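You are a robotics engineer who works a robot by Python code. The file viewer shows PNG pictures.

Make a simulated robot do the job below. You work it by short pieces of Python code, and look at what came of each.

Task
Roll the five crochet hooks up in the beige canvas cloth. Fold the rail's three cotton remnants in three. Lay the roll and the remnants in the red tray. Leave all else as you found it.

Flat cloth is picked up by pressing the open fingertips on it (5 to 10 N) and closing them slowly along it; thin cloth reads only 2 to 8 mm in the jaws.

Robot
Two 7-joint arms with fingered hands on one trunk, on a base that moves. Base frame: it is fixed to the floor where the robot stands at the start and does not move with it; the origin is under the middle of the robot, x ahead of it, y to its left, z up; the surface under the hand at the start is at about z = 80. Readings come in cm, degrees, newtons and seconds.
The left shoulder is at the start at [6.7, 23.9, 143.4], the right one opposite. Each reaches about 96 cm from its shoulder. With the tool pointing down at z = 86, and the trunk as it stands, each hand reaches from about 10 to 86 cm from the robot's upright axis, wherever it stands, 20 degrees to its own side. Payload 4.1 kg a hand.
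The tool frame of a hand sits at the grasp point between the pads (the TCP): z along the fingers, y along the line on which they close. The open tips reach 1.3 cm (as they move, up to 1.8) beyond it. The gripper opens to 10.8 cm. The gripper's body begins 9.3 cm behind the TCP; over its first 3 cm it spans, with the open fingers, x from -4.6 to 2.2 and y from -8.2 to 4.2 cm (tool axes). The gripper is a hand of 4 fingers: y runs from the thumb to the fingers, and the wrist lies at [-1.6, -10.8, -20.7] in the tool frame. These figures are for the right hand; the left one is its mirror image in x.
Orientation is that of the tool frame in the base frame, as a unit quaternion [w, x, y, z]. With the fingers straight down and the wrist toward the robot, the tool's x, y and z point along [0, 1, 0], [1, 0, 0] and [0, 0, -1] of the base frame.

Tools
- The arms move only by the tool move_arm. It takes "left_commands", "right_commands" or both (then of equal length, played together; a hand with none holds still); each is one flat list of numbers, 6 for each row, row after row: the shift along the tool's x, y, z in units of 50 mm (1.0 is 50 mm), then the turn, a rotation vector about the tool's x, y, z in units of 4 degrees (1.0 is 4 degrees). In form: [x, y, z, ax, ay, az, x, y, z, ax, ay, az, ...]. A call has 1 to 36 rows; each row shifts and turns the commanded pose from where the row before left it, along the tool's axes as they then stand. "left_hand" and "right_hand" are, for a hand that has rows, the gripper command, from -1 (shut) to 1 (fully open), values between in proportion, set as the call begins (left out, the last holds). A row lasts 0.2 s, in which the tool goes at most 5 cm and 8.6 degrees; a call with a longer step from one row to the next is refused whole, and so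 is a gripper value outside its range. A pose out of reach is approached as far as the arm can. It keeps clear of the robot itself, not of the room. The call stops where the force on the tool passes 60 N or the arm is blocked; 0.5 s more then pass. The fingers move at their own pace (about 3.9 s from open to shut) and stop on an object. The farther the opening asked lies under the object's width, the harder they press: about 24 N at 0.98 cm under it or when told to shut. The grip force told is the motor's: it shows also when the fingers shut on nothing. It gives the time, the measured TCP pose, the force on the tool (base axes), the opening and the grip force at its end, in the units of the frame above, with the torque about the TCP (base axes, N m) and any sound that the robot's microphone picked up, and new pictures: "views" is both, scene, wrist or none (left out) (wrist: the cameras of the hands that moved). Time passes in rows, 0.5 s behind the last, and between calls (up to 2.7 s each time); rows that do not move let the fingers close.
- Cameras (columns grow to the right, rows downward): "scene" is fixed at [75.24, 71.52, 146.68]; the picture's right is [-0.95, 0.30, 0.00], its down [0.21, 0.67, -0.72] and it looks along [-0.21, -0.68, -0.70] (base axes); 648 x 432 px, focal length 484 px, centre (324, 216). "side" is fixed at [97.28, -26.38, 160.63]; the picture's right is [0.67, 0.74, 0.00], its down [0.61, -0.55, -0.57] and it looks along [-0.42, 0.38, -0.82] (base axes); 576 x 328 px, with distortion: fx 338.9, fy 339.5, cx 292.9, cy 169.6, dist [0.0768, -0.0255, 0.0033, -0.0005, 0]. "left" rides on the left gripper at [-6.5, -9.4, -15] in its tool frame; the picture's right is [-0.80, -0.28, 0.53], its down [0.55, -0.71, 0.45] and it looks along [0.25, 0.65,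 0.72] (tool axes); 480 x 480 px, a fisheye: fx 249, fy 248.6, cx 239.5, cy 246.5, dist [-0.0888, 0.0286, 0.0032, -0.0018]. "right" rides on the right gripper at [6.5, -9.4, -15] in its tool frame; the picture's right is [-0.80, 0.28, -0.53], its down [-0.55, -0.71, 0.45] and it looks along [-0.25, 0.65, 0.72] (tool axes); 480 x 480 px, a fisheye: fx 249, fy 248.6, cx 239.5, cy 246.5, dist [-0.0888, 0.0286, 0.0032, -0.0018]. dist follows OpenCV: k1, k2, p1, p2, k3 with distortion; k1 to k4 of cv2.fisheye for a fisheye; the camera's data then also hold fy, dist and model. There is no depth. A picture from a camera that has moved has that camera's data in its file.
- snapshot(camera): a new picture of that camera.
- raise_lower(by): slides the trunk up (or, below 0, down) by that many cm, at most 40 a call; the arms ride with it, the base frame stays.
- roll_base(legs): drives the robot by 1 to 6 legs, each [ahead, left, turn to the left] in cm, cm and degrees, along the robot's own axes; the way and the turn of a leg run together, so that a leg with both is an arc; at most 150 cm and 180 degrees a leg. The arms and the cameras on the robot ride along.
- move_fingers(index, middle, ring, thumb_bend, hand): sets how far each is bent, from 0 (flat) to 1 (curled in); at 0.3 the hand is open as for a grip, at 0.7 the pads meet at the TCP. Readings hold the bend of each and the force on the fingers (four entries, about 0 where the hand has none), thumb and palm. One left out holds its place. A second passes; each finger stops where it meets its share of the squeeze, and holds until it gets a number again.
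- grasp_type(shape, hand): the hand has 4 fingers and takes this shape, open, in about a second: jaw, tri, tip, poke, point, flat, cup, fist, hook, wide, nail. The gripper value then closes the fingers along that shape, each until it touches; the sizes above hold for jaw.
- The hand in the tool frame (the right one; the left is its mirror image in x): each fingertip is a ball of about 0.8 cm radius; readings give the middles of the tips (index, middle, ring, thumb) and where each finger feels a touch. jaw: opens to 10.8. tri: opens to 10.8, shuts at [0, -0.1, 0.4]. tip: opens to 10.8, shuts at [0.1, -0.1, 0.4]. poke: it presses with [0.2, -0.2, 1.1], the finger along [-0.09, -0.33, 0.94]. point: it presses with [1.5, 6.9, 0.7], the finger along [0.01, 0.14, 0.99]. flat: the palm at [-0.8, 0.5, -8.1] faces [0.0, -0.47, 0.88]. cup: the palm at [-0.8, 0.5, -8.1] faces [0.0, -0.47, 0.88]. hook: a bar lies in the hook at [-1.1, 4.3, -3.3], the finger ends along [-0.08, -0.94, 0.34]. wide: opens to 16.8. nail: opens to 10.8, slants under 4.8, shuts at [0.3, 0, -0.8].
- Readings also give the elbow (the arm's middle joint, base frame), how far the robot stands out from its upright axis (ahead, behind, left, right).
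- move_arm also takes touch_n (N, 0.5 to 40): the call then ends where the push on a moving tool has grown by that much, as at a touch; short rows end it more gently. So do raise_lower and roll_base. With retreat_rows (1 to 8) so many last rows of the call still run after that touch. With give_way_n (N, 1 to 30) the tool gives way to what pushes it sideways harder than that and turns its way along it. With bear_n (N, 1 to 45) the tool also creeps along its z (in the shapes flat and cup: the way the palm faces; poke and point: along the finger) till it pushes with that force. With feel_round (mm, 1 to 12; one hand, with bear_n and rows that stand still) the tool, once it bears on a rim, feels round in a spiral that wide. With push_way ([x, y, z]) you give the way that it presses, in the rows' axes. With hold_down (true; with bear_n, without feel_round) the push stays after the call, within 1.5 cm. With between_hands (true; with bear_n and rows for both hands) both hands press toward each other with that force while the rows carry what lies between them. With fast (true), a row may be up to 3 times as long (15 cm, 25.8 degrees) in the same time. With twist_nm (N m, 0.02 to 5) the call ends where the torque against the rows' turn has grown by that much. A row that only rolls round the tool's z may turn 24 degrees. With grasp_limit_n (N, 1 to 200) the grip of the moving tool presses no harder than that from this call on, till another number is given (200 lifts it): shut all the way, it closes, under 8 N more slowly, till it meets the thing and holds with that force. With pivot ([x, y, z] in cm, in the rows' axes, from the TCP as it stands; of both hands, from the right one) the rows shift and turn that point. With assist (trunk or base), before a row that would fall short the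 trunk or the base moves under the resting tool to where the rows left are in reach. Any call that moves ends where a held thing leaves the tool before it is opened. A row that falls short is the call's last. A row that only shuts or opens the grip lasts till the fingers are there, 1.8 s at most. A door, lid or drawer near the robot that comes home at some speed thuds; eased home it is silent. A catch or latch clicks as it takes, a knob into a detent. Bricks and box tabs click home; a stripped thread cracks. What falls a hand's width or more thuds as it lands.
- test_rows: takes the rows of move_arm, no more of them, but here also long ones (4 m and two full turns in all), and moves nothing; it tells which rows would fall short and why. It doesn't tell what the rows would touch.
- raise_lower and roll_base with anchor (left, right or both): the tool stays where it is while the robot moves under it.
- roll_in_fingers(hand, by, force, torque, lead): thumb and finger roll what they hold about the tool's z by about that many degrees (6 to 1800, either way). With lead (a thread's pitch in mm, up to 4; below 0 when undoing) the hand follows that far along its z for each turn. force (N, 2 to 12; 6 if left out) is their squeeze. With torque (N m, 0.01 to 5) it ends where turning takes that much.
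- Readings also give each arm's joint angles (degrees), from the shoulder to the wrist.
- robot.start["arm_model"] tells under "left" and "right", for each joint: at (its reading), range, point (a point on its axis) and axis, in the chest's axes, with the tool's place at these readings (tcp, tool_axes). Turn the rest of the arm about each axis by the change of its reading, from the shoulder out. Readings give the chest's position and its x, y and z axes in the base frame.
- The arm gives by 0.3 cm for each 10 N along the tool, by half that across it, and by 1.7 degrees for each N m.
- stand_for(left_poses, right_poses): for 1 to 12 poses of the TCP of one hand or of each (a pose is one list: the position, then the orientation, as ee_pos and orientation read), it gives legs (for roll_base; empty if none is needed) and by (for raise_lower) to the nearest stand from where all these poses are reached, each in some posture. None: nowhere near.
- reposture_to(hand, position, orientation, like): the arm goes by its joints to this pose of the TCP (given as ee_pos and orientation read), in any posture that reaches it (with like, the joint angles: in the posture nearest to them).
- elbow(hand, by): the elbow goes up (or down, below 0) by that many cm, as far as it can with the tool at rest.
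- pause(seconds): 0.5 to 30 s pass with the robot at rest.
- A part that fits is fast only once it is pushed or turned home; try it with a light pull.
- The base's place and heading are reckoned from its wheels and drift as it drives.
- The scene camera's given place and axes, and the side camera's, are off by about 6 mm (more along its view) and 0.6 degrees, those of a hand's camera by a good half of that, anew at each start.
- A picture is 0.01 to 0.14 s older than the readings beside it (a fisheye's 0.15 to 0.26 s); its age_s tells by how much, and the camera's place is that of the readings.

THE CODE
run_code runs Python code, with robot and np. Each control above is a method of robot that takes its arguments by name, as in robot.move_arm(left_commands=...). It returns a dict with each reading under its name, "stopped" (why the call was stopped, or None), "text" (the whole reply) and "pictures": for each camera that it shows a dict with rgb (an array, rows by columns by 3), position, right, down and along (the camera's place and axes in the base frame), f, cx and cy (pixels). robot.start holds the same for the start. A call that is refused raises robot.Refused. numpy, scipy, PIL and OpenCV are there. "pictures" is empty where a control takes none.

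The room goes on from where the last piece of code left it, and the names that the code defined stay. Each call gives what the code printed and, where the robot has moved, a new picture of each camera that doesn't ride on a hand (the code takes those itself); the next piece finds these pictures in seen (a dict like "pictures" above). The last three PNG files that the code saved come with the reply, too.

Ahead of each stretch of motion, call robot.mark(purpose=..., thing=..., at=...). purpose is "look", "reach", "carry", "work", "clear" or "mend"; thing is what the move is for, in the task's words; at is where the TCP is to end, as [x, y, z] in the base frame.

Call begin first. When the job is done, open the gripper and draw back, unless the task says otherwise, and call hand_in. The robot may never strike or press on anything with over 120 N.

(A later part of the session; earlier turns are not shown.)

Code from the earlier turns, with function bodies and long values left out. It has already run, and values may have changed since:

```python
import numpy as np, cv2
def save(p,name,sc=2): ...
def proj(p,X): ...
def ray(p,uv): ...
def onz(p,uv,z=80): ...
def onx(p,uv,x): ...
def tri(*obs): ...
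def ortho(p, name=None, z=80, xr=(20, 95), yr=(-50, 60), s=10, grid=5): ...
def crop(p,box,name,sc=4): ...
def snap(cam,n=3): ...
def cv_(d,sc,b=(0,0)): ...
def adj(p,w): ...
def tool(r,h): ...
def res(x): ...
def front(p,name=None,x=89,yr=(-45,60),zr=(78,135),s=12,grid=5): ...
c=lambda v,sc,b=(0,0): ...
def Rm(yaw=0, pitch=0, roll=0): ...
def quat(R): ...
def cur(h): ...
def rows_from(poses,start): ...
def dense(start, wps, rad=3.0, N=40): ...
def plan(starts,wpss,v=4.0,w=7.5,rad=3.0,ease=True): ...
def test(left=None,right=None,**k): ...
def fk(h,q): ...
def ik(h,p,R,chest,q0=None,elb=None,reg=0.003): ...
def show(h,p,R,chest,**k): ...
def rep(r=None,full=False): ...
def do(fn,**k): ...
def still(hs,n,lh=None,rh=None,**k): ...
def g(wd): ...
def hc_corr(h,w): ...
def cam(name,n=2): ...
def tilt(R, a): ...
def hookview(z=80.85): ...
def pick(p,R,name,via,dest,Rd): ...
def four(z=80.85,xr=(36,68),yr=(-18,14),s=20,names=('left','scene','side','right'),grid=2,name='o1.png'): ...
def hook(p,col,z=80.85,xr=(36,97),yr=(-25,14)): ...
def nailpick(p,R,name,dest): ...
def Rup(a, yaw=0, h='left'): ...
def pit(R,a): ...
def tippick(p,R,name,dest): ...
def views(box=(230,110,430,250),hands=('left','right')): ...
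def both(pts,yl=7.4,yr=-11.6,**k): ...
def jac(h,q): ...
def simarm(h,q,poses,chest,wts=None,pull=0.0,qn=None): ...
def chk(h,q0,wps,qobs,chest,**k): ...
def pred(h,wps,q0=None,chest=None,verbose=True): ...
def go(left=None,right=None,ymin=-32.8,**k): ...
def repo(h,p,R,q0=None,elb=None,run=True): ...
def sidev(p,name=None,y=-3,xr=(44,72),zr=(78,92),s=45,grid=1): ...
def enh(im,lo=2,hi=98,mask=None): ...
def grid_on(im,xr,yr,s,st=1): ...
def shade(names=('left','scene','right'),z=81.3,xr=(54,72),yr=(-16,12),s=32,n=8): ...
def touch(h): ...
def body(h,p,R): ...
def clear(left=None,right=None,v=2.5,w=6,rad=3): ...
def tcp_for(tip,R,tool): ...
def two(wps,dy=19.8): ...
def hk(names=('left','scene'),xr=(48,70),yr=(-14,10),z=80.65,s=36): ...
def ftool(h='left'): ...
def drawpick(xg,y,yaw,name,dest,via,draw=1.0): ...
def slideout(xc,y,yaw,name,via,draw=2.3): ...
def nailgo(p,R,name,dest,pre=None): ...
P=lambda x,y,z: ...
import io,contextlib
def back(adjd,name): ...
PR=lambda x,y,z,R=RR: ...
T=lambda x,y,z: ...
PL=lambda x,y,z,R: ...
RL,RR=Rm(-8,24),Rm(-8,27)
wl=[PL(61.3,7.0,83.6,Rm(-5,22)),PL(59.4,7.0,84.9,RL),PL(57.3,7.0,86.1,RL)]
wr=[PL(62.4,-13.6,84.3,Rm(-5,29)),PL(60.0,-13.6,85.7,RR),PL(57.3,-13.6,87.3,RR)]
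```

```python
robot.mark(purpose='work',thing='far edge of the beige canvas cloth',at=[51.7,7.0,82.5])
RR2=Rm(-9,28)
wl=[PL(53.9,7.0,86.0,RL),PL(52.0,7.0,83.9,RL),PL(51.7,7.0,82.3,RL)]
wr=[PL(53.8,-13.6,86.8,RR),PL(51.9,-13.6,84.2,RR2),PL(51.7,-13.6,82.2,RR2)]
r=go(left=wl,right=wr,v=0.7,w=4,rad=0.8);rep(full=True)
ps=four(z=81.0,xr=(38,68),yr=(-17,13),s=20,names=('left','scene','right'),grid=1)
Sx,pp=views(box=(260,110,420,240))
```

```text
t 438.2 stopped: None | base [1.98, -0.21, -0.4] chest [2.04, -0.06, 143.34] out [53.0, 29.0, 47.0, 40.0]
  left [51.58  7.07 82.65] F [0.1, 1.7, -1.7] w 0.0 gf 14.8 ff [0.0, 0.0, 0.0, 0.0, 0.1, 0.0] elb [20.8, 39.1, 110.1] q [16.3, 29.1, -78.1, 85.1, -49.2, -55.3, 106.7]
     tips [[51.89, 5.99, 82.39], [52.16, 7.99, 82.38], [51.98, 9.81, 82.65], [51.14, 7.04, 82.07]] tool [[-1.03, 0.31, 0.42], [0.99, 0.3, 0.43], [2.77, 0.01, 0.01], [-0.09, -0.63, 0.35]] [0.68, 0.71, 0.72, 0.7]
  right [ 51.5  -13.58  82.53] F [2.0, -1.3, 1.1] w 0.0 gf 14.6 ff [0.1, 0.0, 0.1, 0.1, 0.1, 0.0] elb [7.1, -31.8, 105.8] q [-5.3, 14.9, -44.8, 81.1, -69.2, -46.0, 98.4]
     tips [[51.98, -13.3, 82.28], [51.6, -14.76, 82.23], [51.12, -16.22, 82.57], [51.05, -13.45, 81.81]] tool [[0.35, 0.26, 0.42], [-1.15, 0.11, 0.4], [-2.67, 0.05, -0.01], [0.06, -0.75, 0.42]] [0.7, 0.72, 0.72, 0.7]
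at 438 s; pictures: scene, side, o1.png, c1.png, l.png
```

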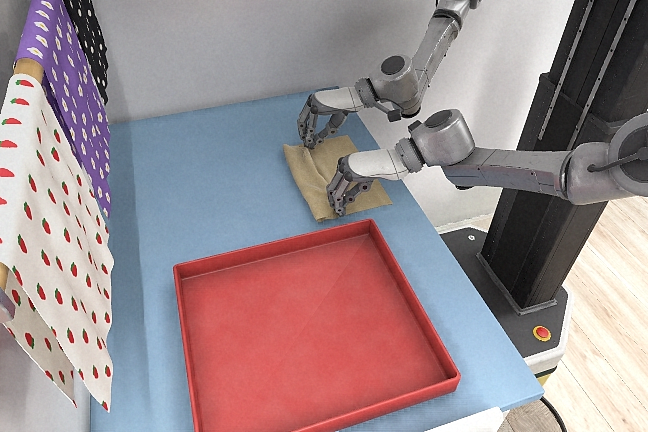

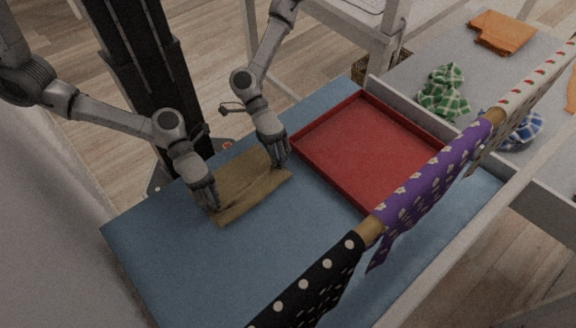

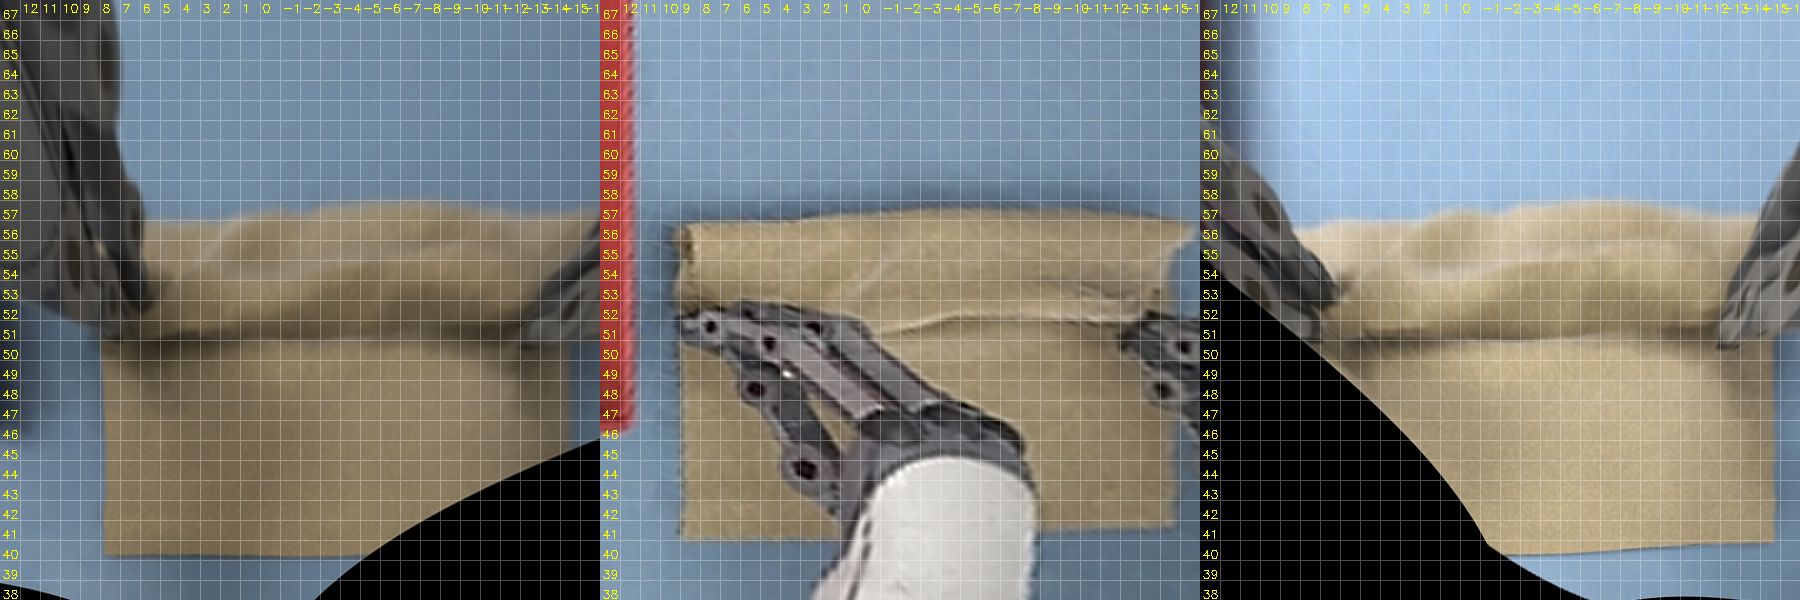

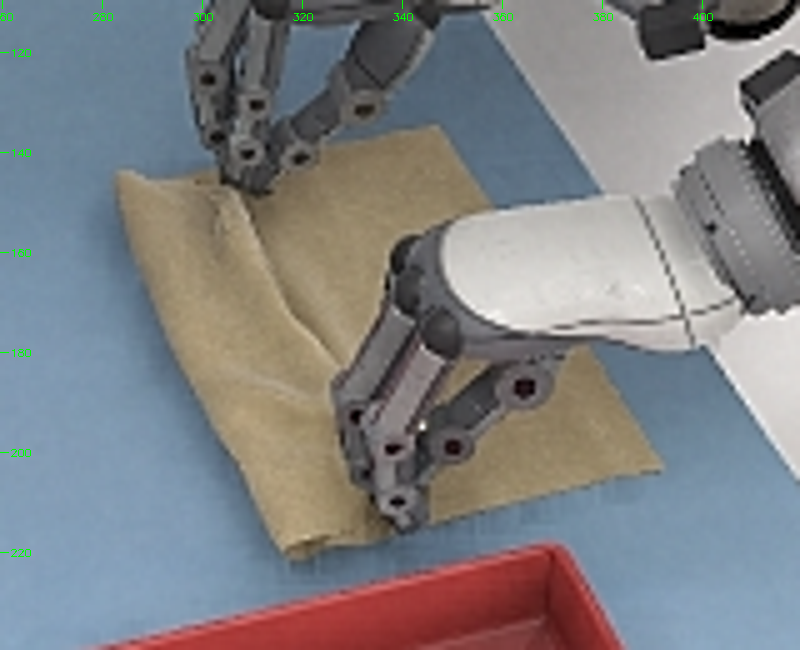

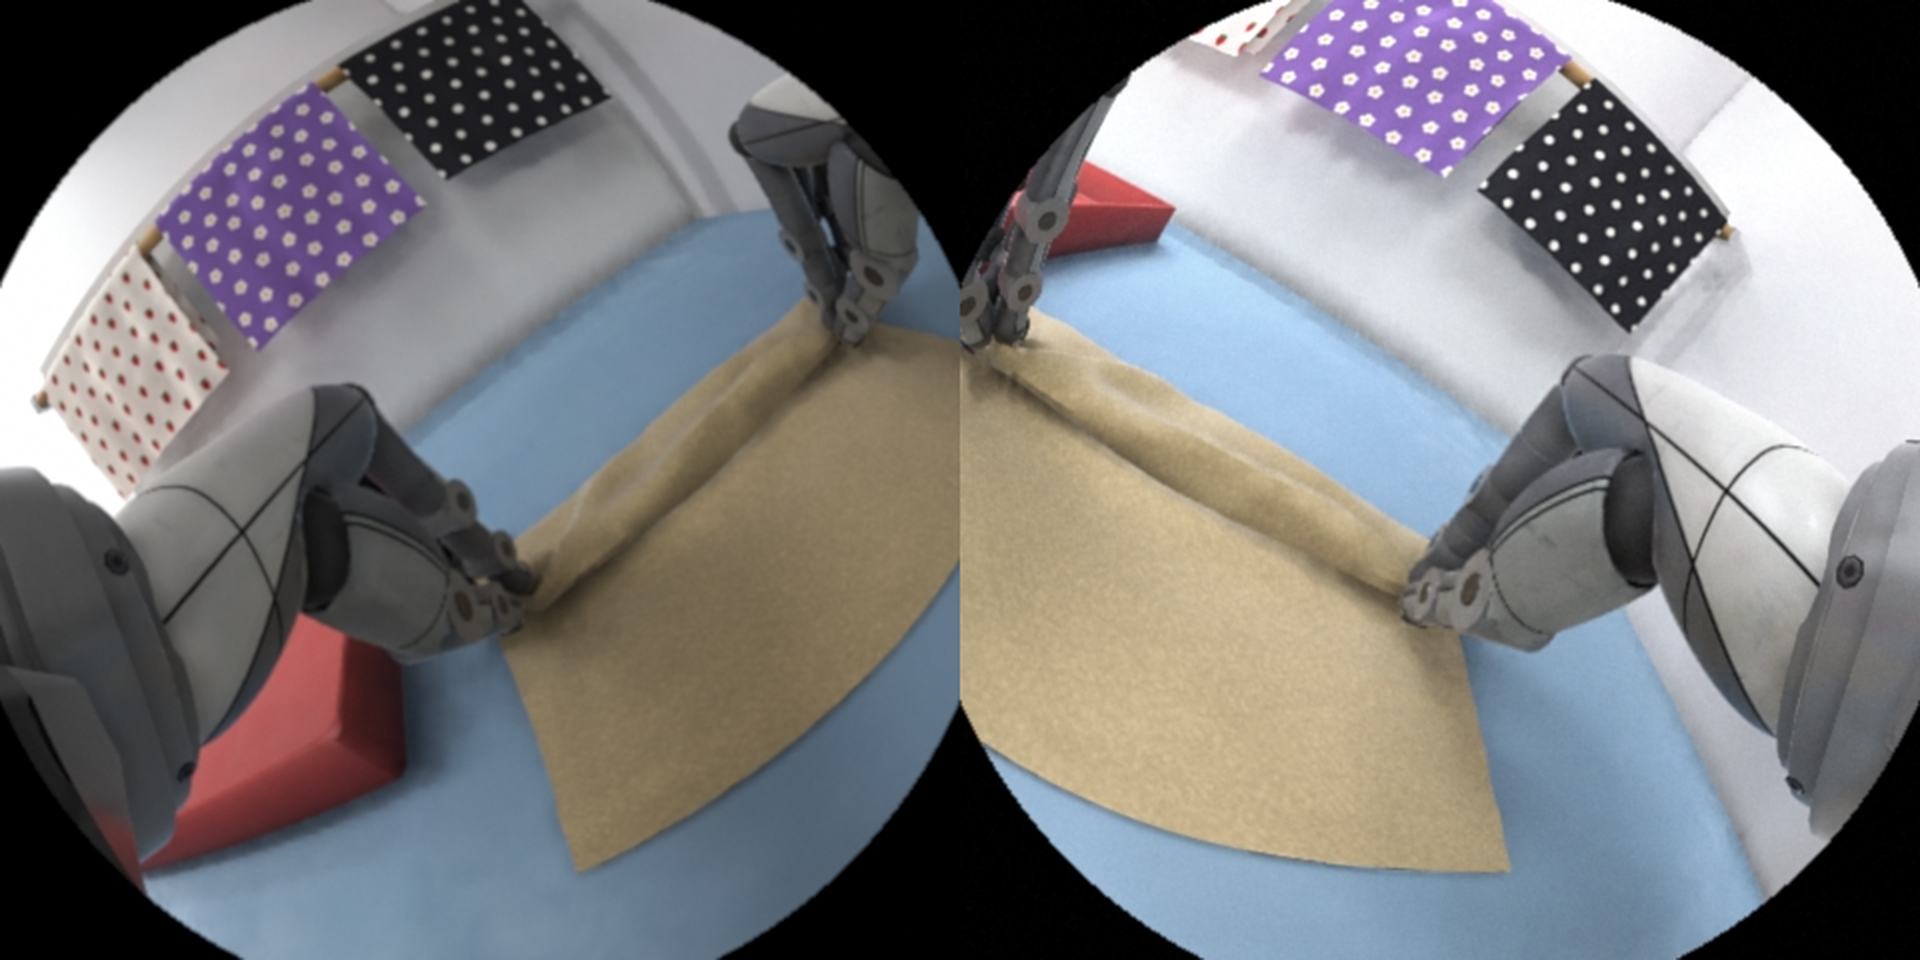

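```python
r=still(['left','right'],1,lh=g(1.7),rh=g(1.7))
robot.mark(purpose='reach',thing='near corners of the beige canvas cloth',at=[41.7,6.4,86])
RLx=Rm(-90,2,8);RRx=Rm(90,2,-8)
pl,Rl=cur('left');pr,Rr_=cur('right')
wl=[(pl+[-0.3,0.2,2.2],Rl),([48,8,87.5],Rm(-35,14,3)),([42.5,7.5,88],RLx)]
wr=[(pr+[-0.3,-0.2,2.2],Rr_),([52,-14.5,87.5],Rm(-7,18)),([53,-15.5,91],Rm(-5,6))]
clear(wl,wr);pred('left',wl)
r=go(left=wl,right=wr,v=2,w=7,rad=1.2);rep(full=True)
q=repo('right',[42,-13.8,89],RRx,q0=[15.6,7.4,-5.1,92,46,-97,-72],elb=-29,run=False)
ps=four(z=80.2,xr=(38,68),yr=(-17,13),s=20,names=('left','scene','right'),grid=1)
Sx,pp=views(box=(260,110,420,240))
```

```text
clear [ 2.5  4.4  6.3  8.1  9.9 11.3 11.2 11.2 11.1 11.  10.8 10.7 10.7 10.8
 11.1 11.3]
left q [  57.   46. -118.  104.  -21.  -11.   63.] elbow [ 39.1  44.8 129.8] elbow y range 39.8 48.0 zmin 110.4 wrist y 11.3 19.8 zmin 98.5
Traceback (most recent call last):
  File "code158", line 9, in <module>
    r=go(left=wl,right=wr,v=2,w=7,rad=1.2);rep(full=True)
  File "code51", line 11, in go
    if e<ymin or wv<-34: raise RuntimeError('right arm too near the wall: elbow %.1f wrist %.1f'%(e,wv))
                         ^^^^^^^^^^^^^^^^^^^^^^^^^^^^^^^^^^^^^^^^^^^^^^^^^^^^^^^^^^^^^^^^^^^^^^^^^^^^^^^
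RuntimeError: right arm too near the wall: elbow -34.8 wrist -16.0
at 439 s; pictures: scene, side
```

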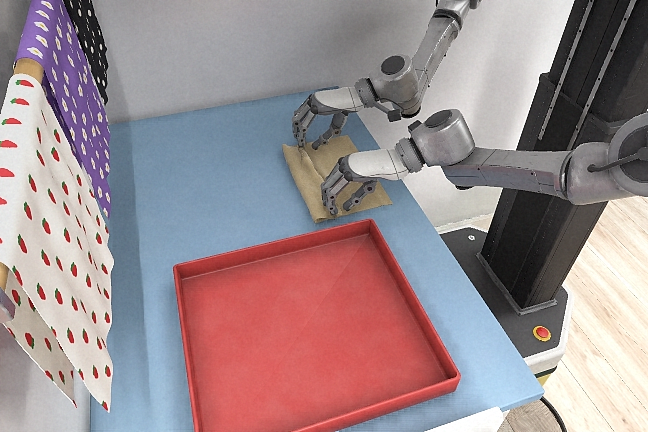

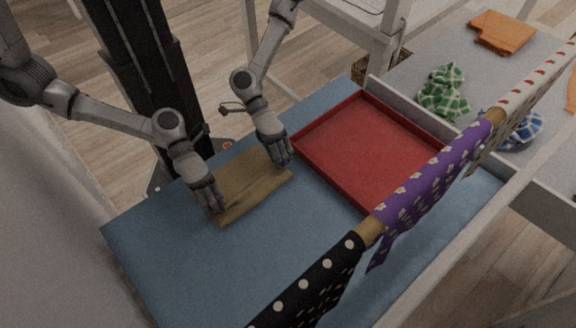

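```python
wl=[(pl+[-0.2,0.2,2.2],Rl),([51,7.5,89],Rm(-14,18))]
wr=[(pr+[-0.2,0,2.2],Rm(-10,28)),([53,-13.4,89],Rm(-14,20))]
pred('right',wr)
r=go(left=wl,right=wr,v=2,w=7,rad=1.2);rep()
q0x=[15.6,7.4,-5.1,92,46,-97,-72]
qr=repo('right',[42,-13.8,88.5],RRx,q0=q0x,elb=-29,run=False)
ql=repo('left',[41.7,6.5,88.5],RLx,q0=q0x,elb=30,run=False)
ps=four(z=80.2,xr=(38,68),yr=(-17,13),s=20,names=('left','scene','right'),grid=1)
Sx,pp=views(box=(260,110,420,240))
```

```text
right q [ -5.  10. -41.  96. -48. -58.  73.] elbow [  7.9 -28.9 105.3] elbow y range -31.6 -28.9 zmin 105.3 wrist y -11.9 -10.8 zmin 97.1
t 440.9 stopped: None | base [1.98, -0.21, -0.4] chest [2.04, -0.03, 143.38] out [56.0, 29.0, 50.0, 38.0]
  left [50.96  7.49 88.97] F [2.1, 1.8, 0.3] w 1.76 gf 0.0 ff [0.1, 0.0, 0.0, 0.0, 0.1, 0.0] elb [23.5, 43.4, 113.6] q [20.9, 36.8, -79.5, 102.9, -32.3, -57.9, 91.9]
  right [ 52.98 -13.43  89.09] F [1.7, -0.3, -2.2] w 1.76 gf 0.0 ff [0.0, 0.0, 0.0, 0.1, 0.0, 0.1] elb [8.5, -30.3, 105.5] q [-3.5, 12.6, -43.6, 96.2, -48.0, -59.6, 75.4]
right q [ -7.   9. -15. 116.  42. -88. -72.] err 0.00 tcp lo [ 42.  -18.6  84.6] hi [ 52.9 -13.2  89.3] elbow y -30.2 -28.9 wrist y -25.3 -10.6
left q [ -4.  11. -29. 116.  38. -80. -60.] err 0.00 tcp lo [41.7  6.5 87.2] hi [50.8  8.9 89.2] elbow y 29.8 43.5 wrist y 11.7 18.0
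at 441 s; pictures: scene, side, o1.png, c1.png, l.png
```

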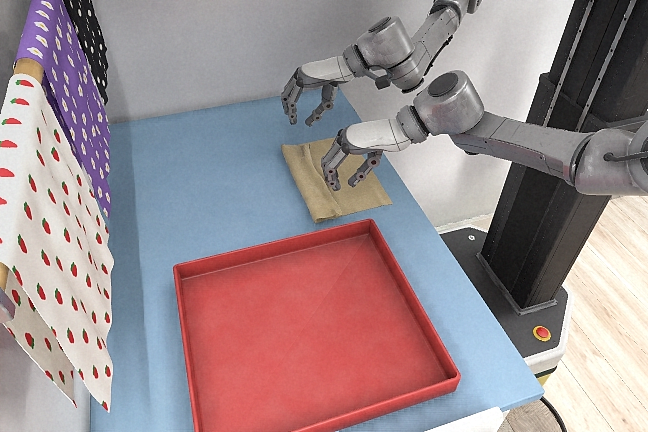

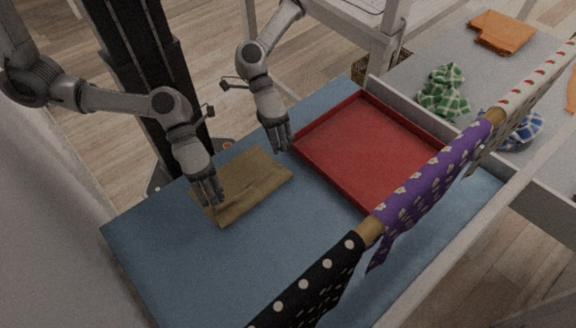

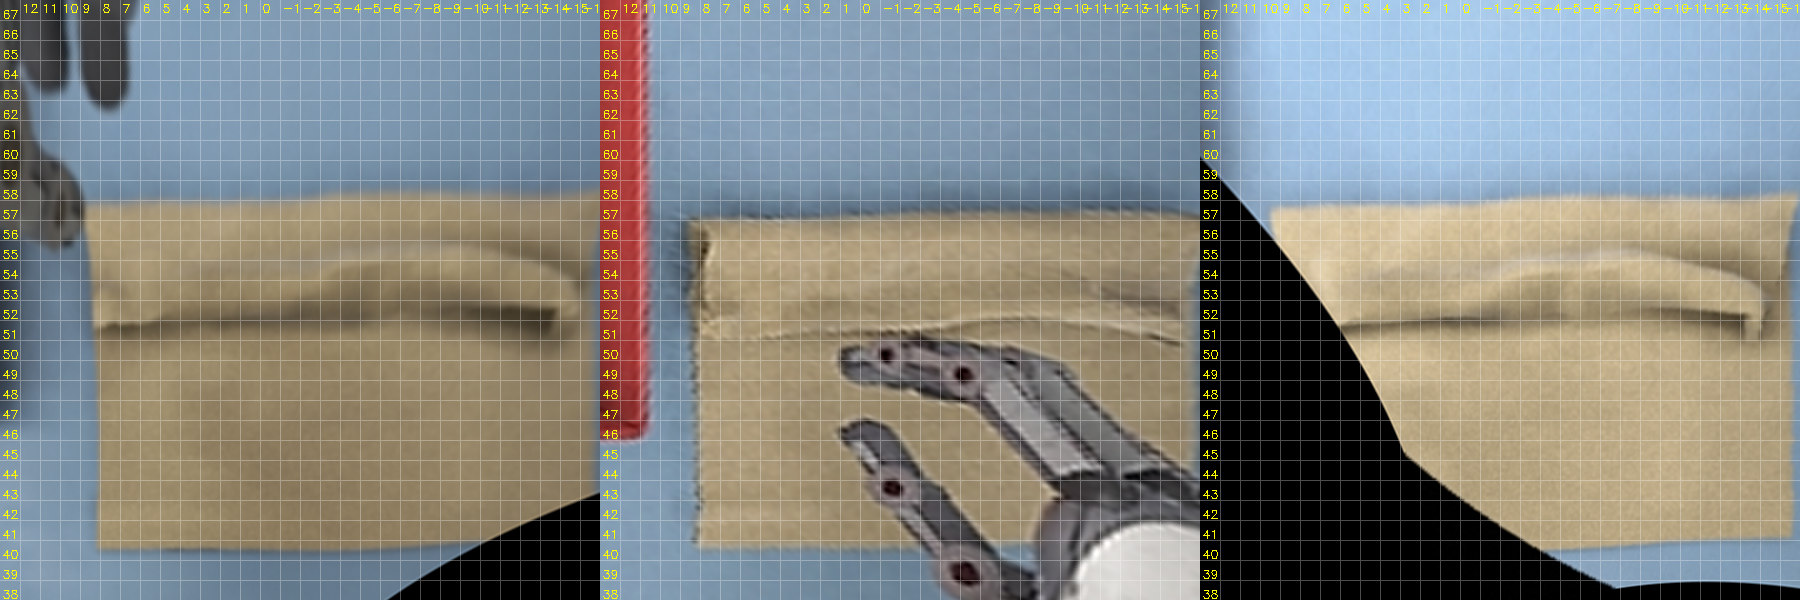

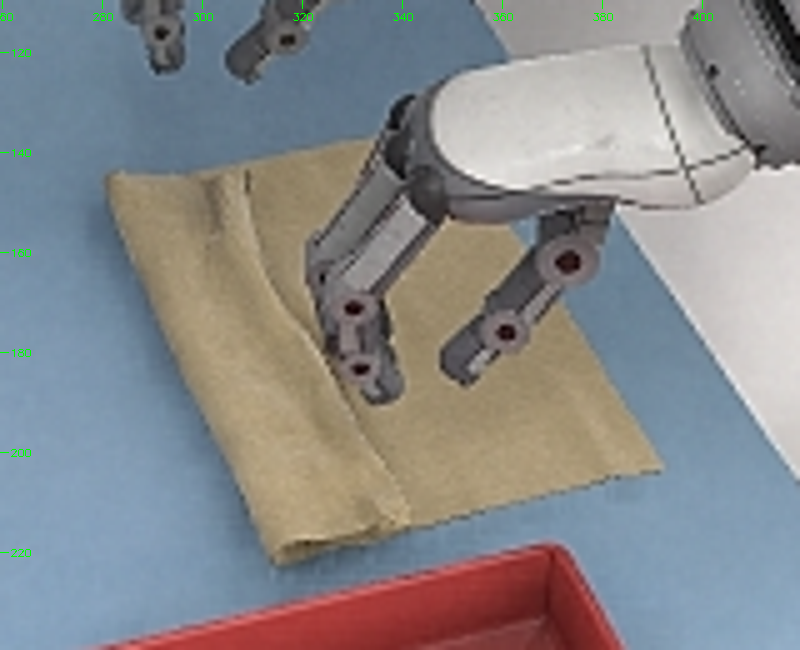

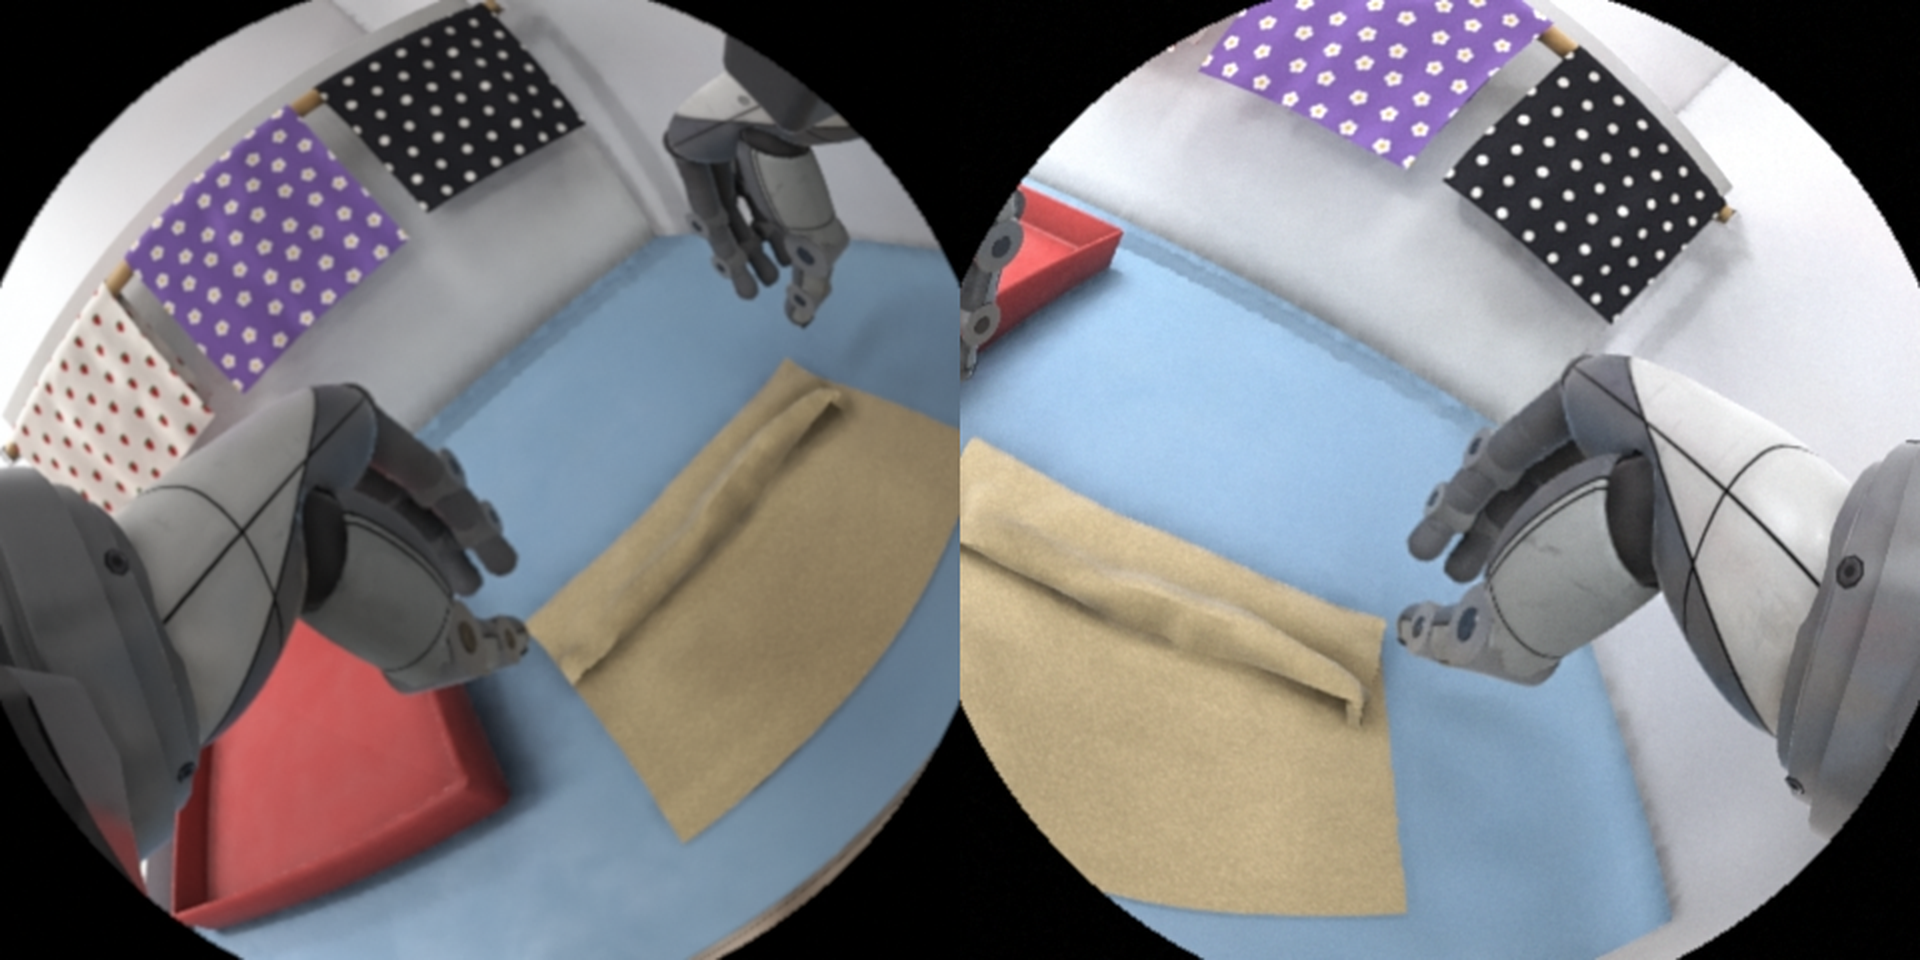

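```python
robot.mark(purpose='reach',thing='near corners of the beige canvas cloth',at=[41.4,6.0,81.4])
r=repo('left',[41.4,6.1,87.5],RLx,q0=q0x,elb=30);print(r['stopped'])
r=repo('right',[41.9,-13.5,88.5],RRx,q0=q0x,elb=-29);rep(full=True)
ps=four(z=80.1,xr=(34,62),yr=(-19,13),s=20,names=('left','scene','right'),grid=1)
Sx,pp=views(box=(260,110,420,240))
```

```text
left q [ -5.  11. -29. 114.  37. -78. -61.] err 0.00 tcp lo [41.4  6.1 86.5] hi [50.8  8.8 89.2] elbow y 29.8 43.5 wrist y 11.7 17.6
None
right q [ -7.   9. -15. 117.  42. -88. -72.] err 0.00 tcp lo [ 41.9 -18.4  84.6] hi [ 53.  -13.3  89.3] elbow y -30.3 -28.9 wrist y -25.0 -10.8
t 446.9 stopped: None | base [1.98, -0.21, -0.4] chest [2.01, -0.11, 143.41] out [44.0, 29.0, 37.0, 37.0]
  left [41.42  6.06 87.56] F [0.9, 0.4, -0.6] w 1.76 gf 0.1 ff [0.1, 0.1, 0.0, 0.0, 0.0, 0.0] elb [8.2, 30.0, 105.5] q [-4.9, 11.5, -29.6, 115.0, 37.2, -77.8, -60.4]
     tips [[40.68, 4.43, 87.13], [42.44, 4.31, 87.4], [44.1, 4.39, 88.0], [41.42, 7.77, 87.18]] tool [[-0.8, 1.62, 0.38], [0.98, 1.74, 0.36], [2.71, 1.68, 0.0], [-0.05, -1.72, 0.32]] [0.63, 0.64, 0.64, 0.64]
  right [ 41.95 -13.55  88.5 ] F [0.8, -0.9, -1.0] w 1.76 gf 0.1 ff [0.0, 0.1, 0.1, 0.0, 0.1, 0.0] elb [6.9, -30.6, 105.6] q [-6.8, 11.3, -17.3, 117.1, 43.4, -85.8, -69.7]
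     tips [[41.05, -11.9, 87.9], [43.01, -11.98, 88.26], [44.64, -11.92, 88.94], [41.95, -15.31, 88.11]] tool [[0.98, 1.63, 0.53], [-1.01, 1.56, 0.44], [-2.72, 1.63, 0.0], [0.05, -1.77, 0.32]] [0.63, 0.64, 0.64, 0.63]
at 447 s; pictures: scene, side, o1.png, c1.png, l.png
```

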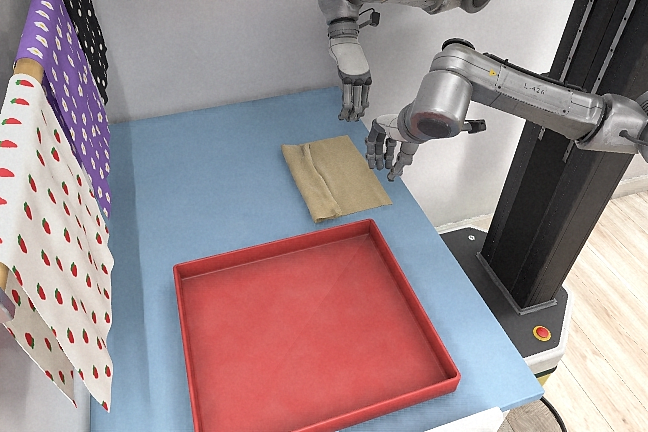

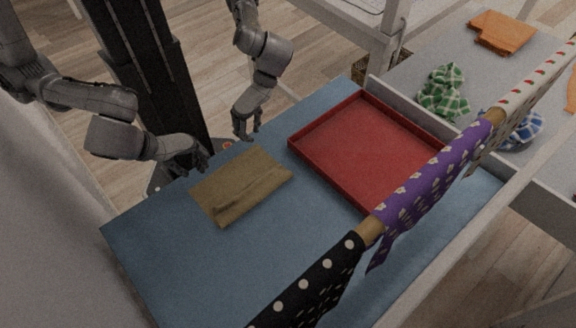

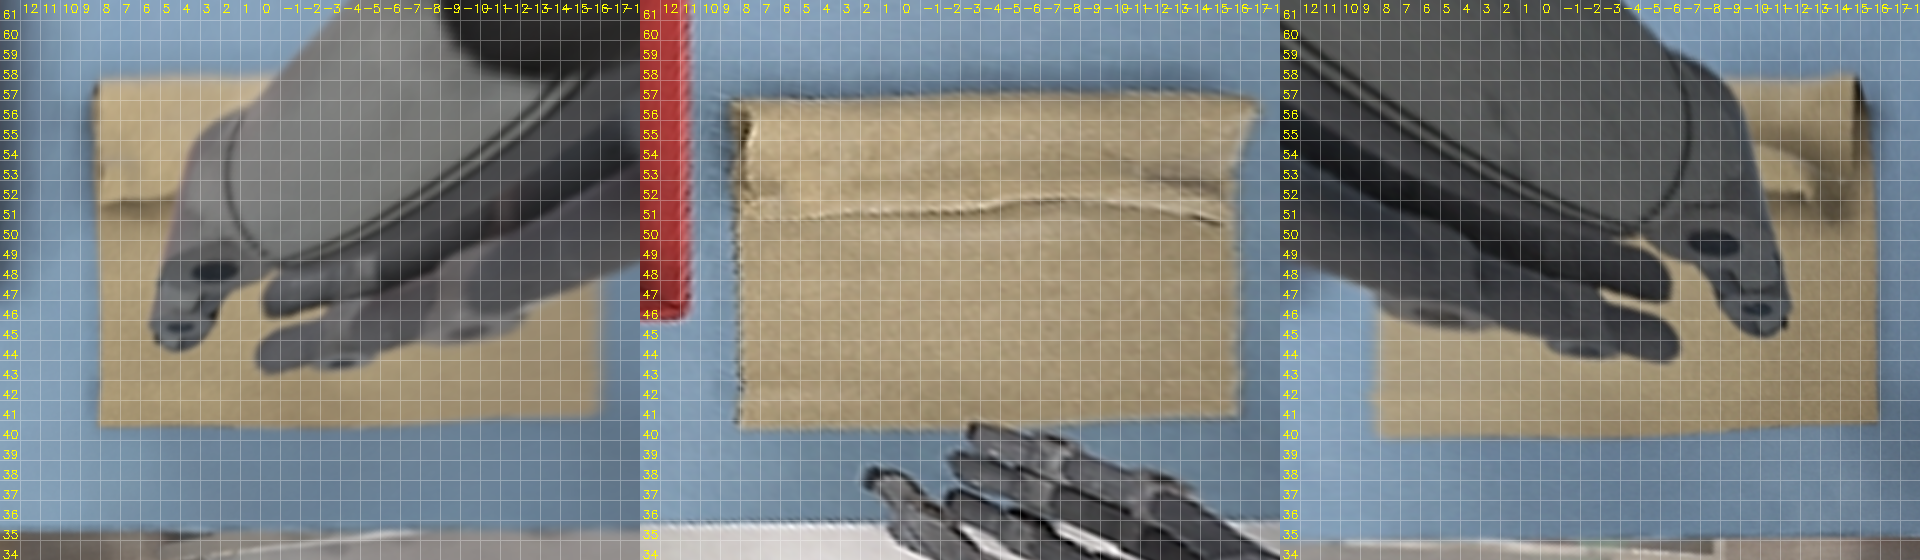

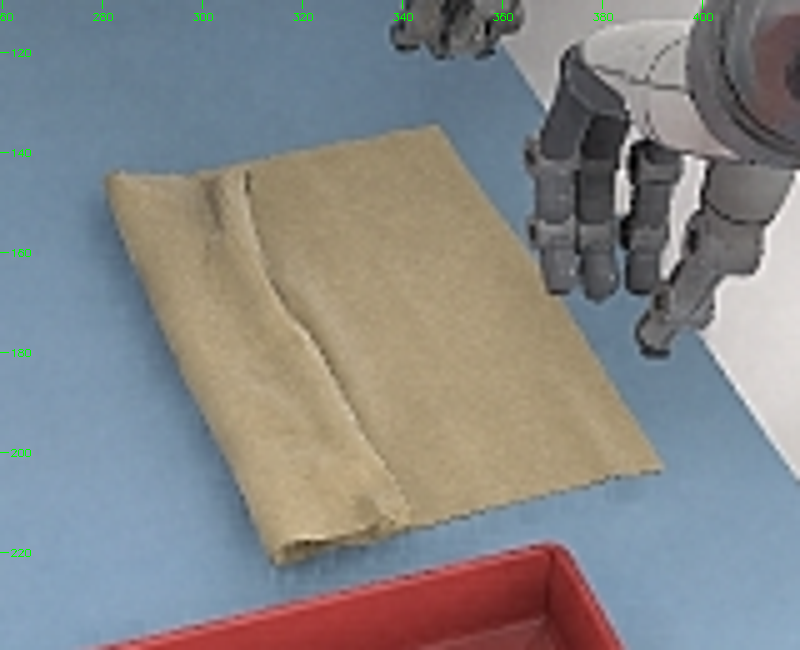

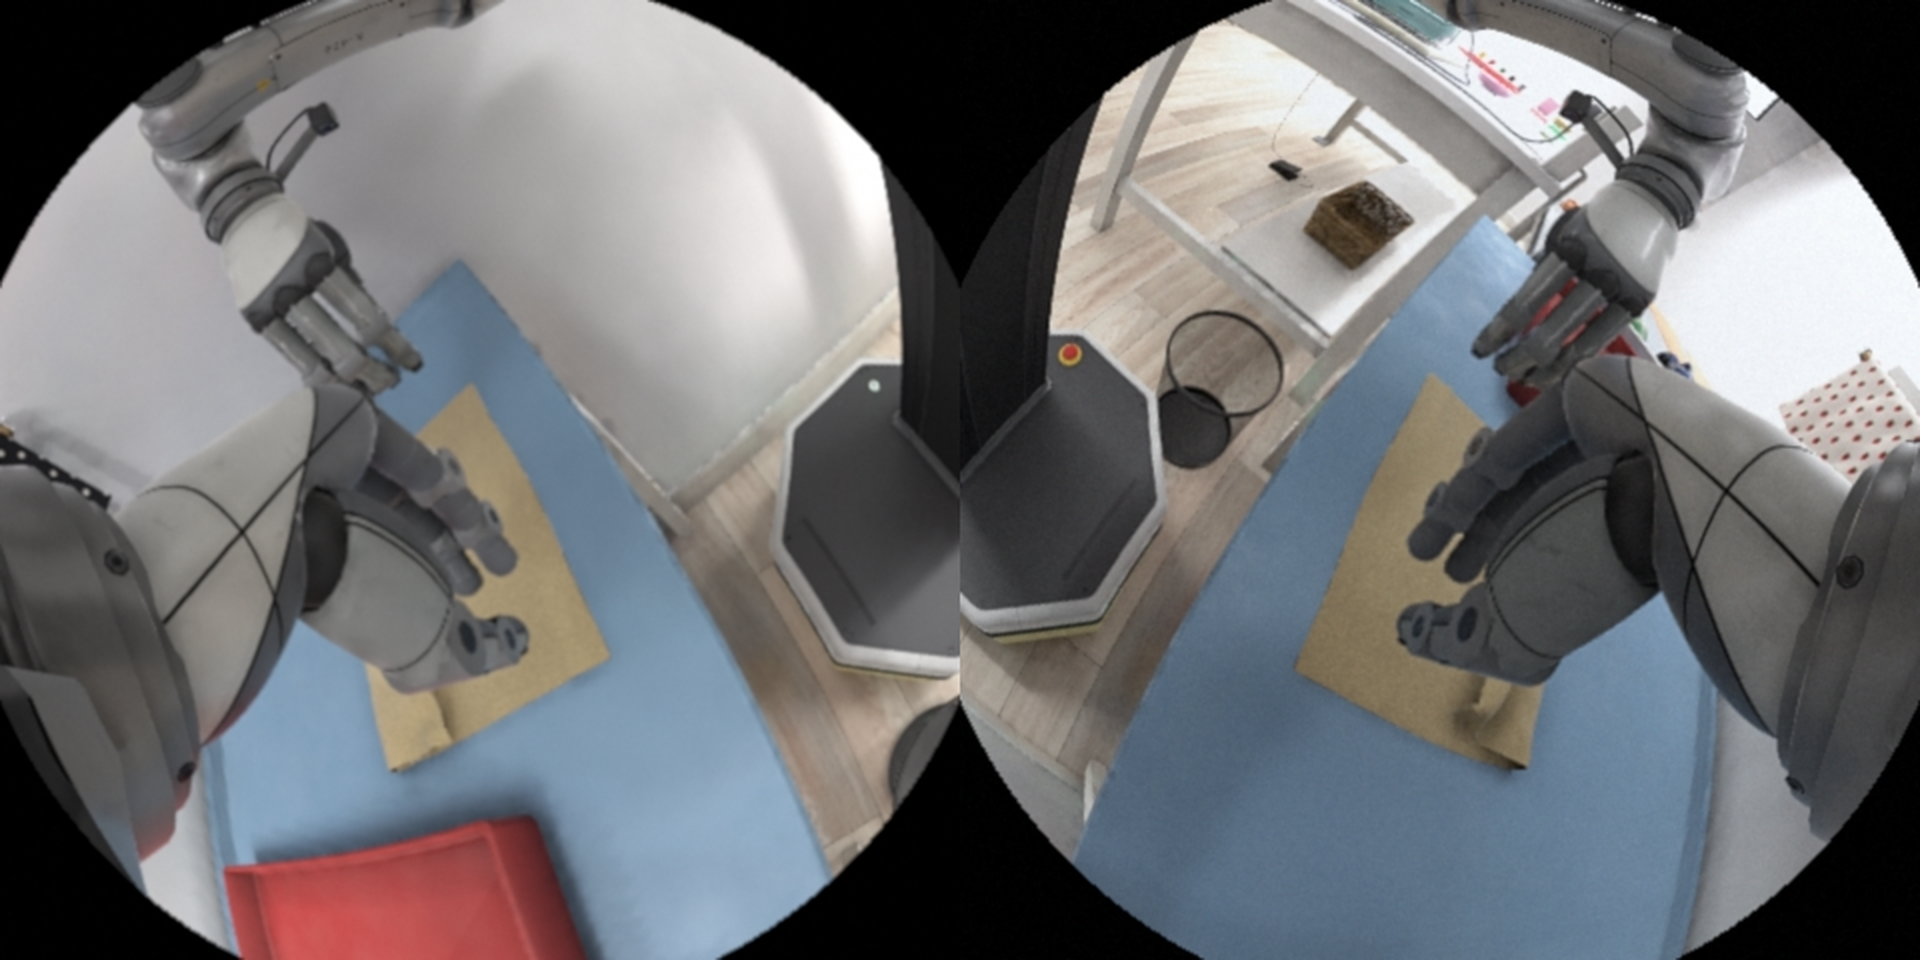

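```python
RLx=Rm(-90,2,3);RRx=Rm(90,2,-3)
r=go(left=[([41.6,5.5,83],RLx),([41.6,5.5,81.6],RLx)],right=[([42.05,-13.3,83],RRx),([42.05,-13.3,81.6],RRx)],lh=g(2.05),rh=g(2.05),v=1.8,rad=0.5)
r=still(['left','right'],3,bear_n=5);rep(full=True)
sl,sr=cur('left'),cur('right')
pl=[(sl[0]+np.array([0,-min(1.2,0.4*(i+1)),0]),sl[1]) for i in range(7)]
pr=[(sr[0]+np.array([0,min(1.2,0.4*(i+1)),0]),sr[1]) for i in range(7)]
r=do('move_arm',left_commands=rows_from(pl,sl),right_commands=rows_from(pr,sr),left_hand=-1.,right_hand=-1.,grasp_limit_n=15,bear_n=5);rep(full=True)
robot.mark(purpose='work',thing='tail of the beige canvas cloth',at=[60.5,4.3,82.9])
yl,yr=cur('left')[0][1],cur('right')[0][1]
r=go(left=[([42.0,yl,83.2],RLx),([43.6,yl,85.5],RLx)],right=[([42.4,yr,83.2],RRx),([44.0,yr,85.5],RRx)],v=1.2,rad=1,ease=False);rep()
Sx,pp=views(box=(260,100,420,240))
```

```text
> left_touch: [-, -, -, [-0.26, -2.16, 1.25]]
t 449.1 stopped: None | base [1.98, -0.21, -0.4] chest [1.94, -0.1, 143.43] out [46.0, 29.0, 38.0, 39.0]
  left [41.59  5.59 81.42] F [1.0, 1.5, 5.4] w 2.09 gf 0.1 ff [0.0, 0.0, 0.0, 0.1, 3.1, 0.0] elb [10.9, 30.7, 105.7] q [-1.0, 12.8, -32.2, 102.4, 42.3, -71.3, -61.6]
     tips [[40.79, 3.88, 81.04], [42.55, 3.77, 81.11], [44.36, 3.71, 81.62], [41.71, 7.36, 81.07]] tool [[-0.81, 1.7, 0.4], [0.95, 1.8, 0.43], [2.78, 1.87, 0.02], [0.1, -1.78, 0.29]] [0.62, 0.63, 0.62, 0.62]
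  right [ 42.01 -13.33  81.4 ] F [2.7, -1.1, 2.7] w 2.24 gf 0.0 ff [0.0, 0.0, 0.0, 0.0, 0.0, 0.1] elb [9.2, -31.9, 105.9] q [-3.3, 13.4, -21.0, 103.0, 46.9, -78.3, -71.2]
     tips [[41.14, -11.54, 80.97], [43.02, -11.54, 81.16], [44.67, -11.48, 81.52], [42.12, -15.14, 81.03]] tool [[0.89, 1.78, 0.45], [-1.0, 1.78, 0.35], [-2.66, 1.85, 0.07], [-0.09, -1.82, 0.31]] [0.63, 0.62, 0.62, 0.62]
   > left_touch: [-, -, -, [-0.47, -1.32, 1.41]]
   > right_touch: [-, -, -, [0.46, -1.45, 1.34]]
t 451.0 stopped: None | base [1.98, -0.21, -0.4] chest [1.94, -0.09, 143.4] out [46.0, 29.0, 37.0, 38.0]
  left [41.61  4.31 81.47] F [0.6, 2.8, 4.5] w 0.0 gf 15.0 ff [0.1, 0.0, 0.0, 0.1, 3.7, 0.0] elb [11.1, 29.9, 105.6] q [-0.6, 11.7, -33.2, 101.9, 41.2, -71.1, -60.7]
     tips [[40.63, 4.25, 81.07], [42.67, 4.18, 81.23], [44.33, 4.4, 81.62], [41.46, 5.23, 81.06]] tool [[-1.0, 0.05, 0.35], [1.05, 0.12, 0.3], [2.72, -0.1, -0.01], [-0.17, -0.93, 0.37]] [0.7, 0.71, 0.72, 0.7]
  right [ 42.06 -12.18  81.49] F [2.4, -2.1, 5.3] w 0.0 gf 14.7 ff [0.1, 0.0, 0.1, 0.1, 0.5, 0.0] elb [9.4, -31.3, 105.7] q [-3.1, 12.6, -22.1, 103.0, 45.6, -78.1, -70.2]
     tips [[41.25, -11.91, 80.97], [43.09, -11.84, 80.99], [44.81, -12.18, 81.64], [42.04, -13.11, 80.96]] tool [[0.83, 0.26, 0.49], [-1.01, 0.32, 0.56], [-2.75, 0.0, -0.02], [0.05, -0.95, 0.5]] [0.69, 0.71, 0.72, 0.7]
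t 452.4 stopped: None | base [1.98, -0.21, -0.4] chest [2.09, -0.12, 143.4] out [48.0, 29.0, 38.0, 39.0]
  left [43.59  4.3  85.35] F [1.8, 0.7, -0.2] w 0.0 gf 14.7 ff [0.0, 0.0, 0.0, 0.1, 0.0, 0.1] elb [13.0, 30.4, 105.8] q [2.0, 12.4, -32.2, 106.2, 42.2, -75.9, -56.6]
  right [ 43.95 -12.12  85.27] F [-0.6, -1.1, -0.9] w 0.0 gf 14.9 ff [0.0, 0.1, 0.0, 0.0, 0.0, 0.0] elb [11.1, -31.8, 105.9] q [-0.7, 13.4, -21.3, 107.2, 46.7, -82.4, -65.9]
at 453 s; pictures: scene, side, c1.png, l.png
```

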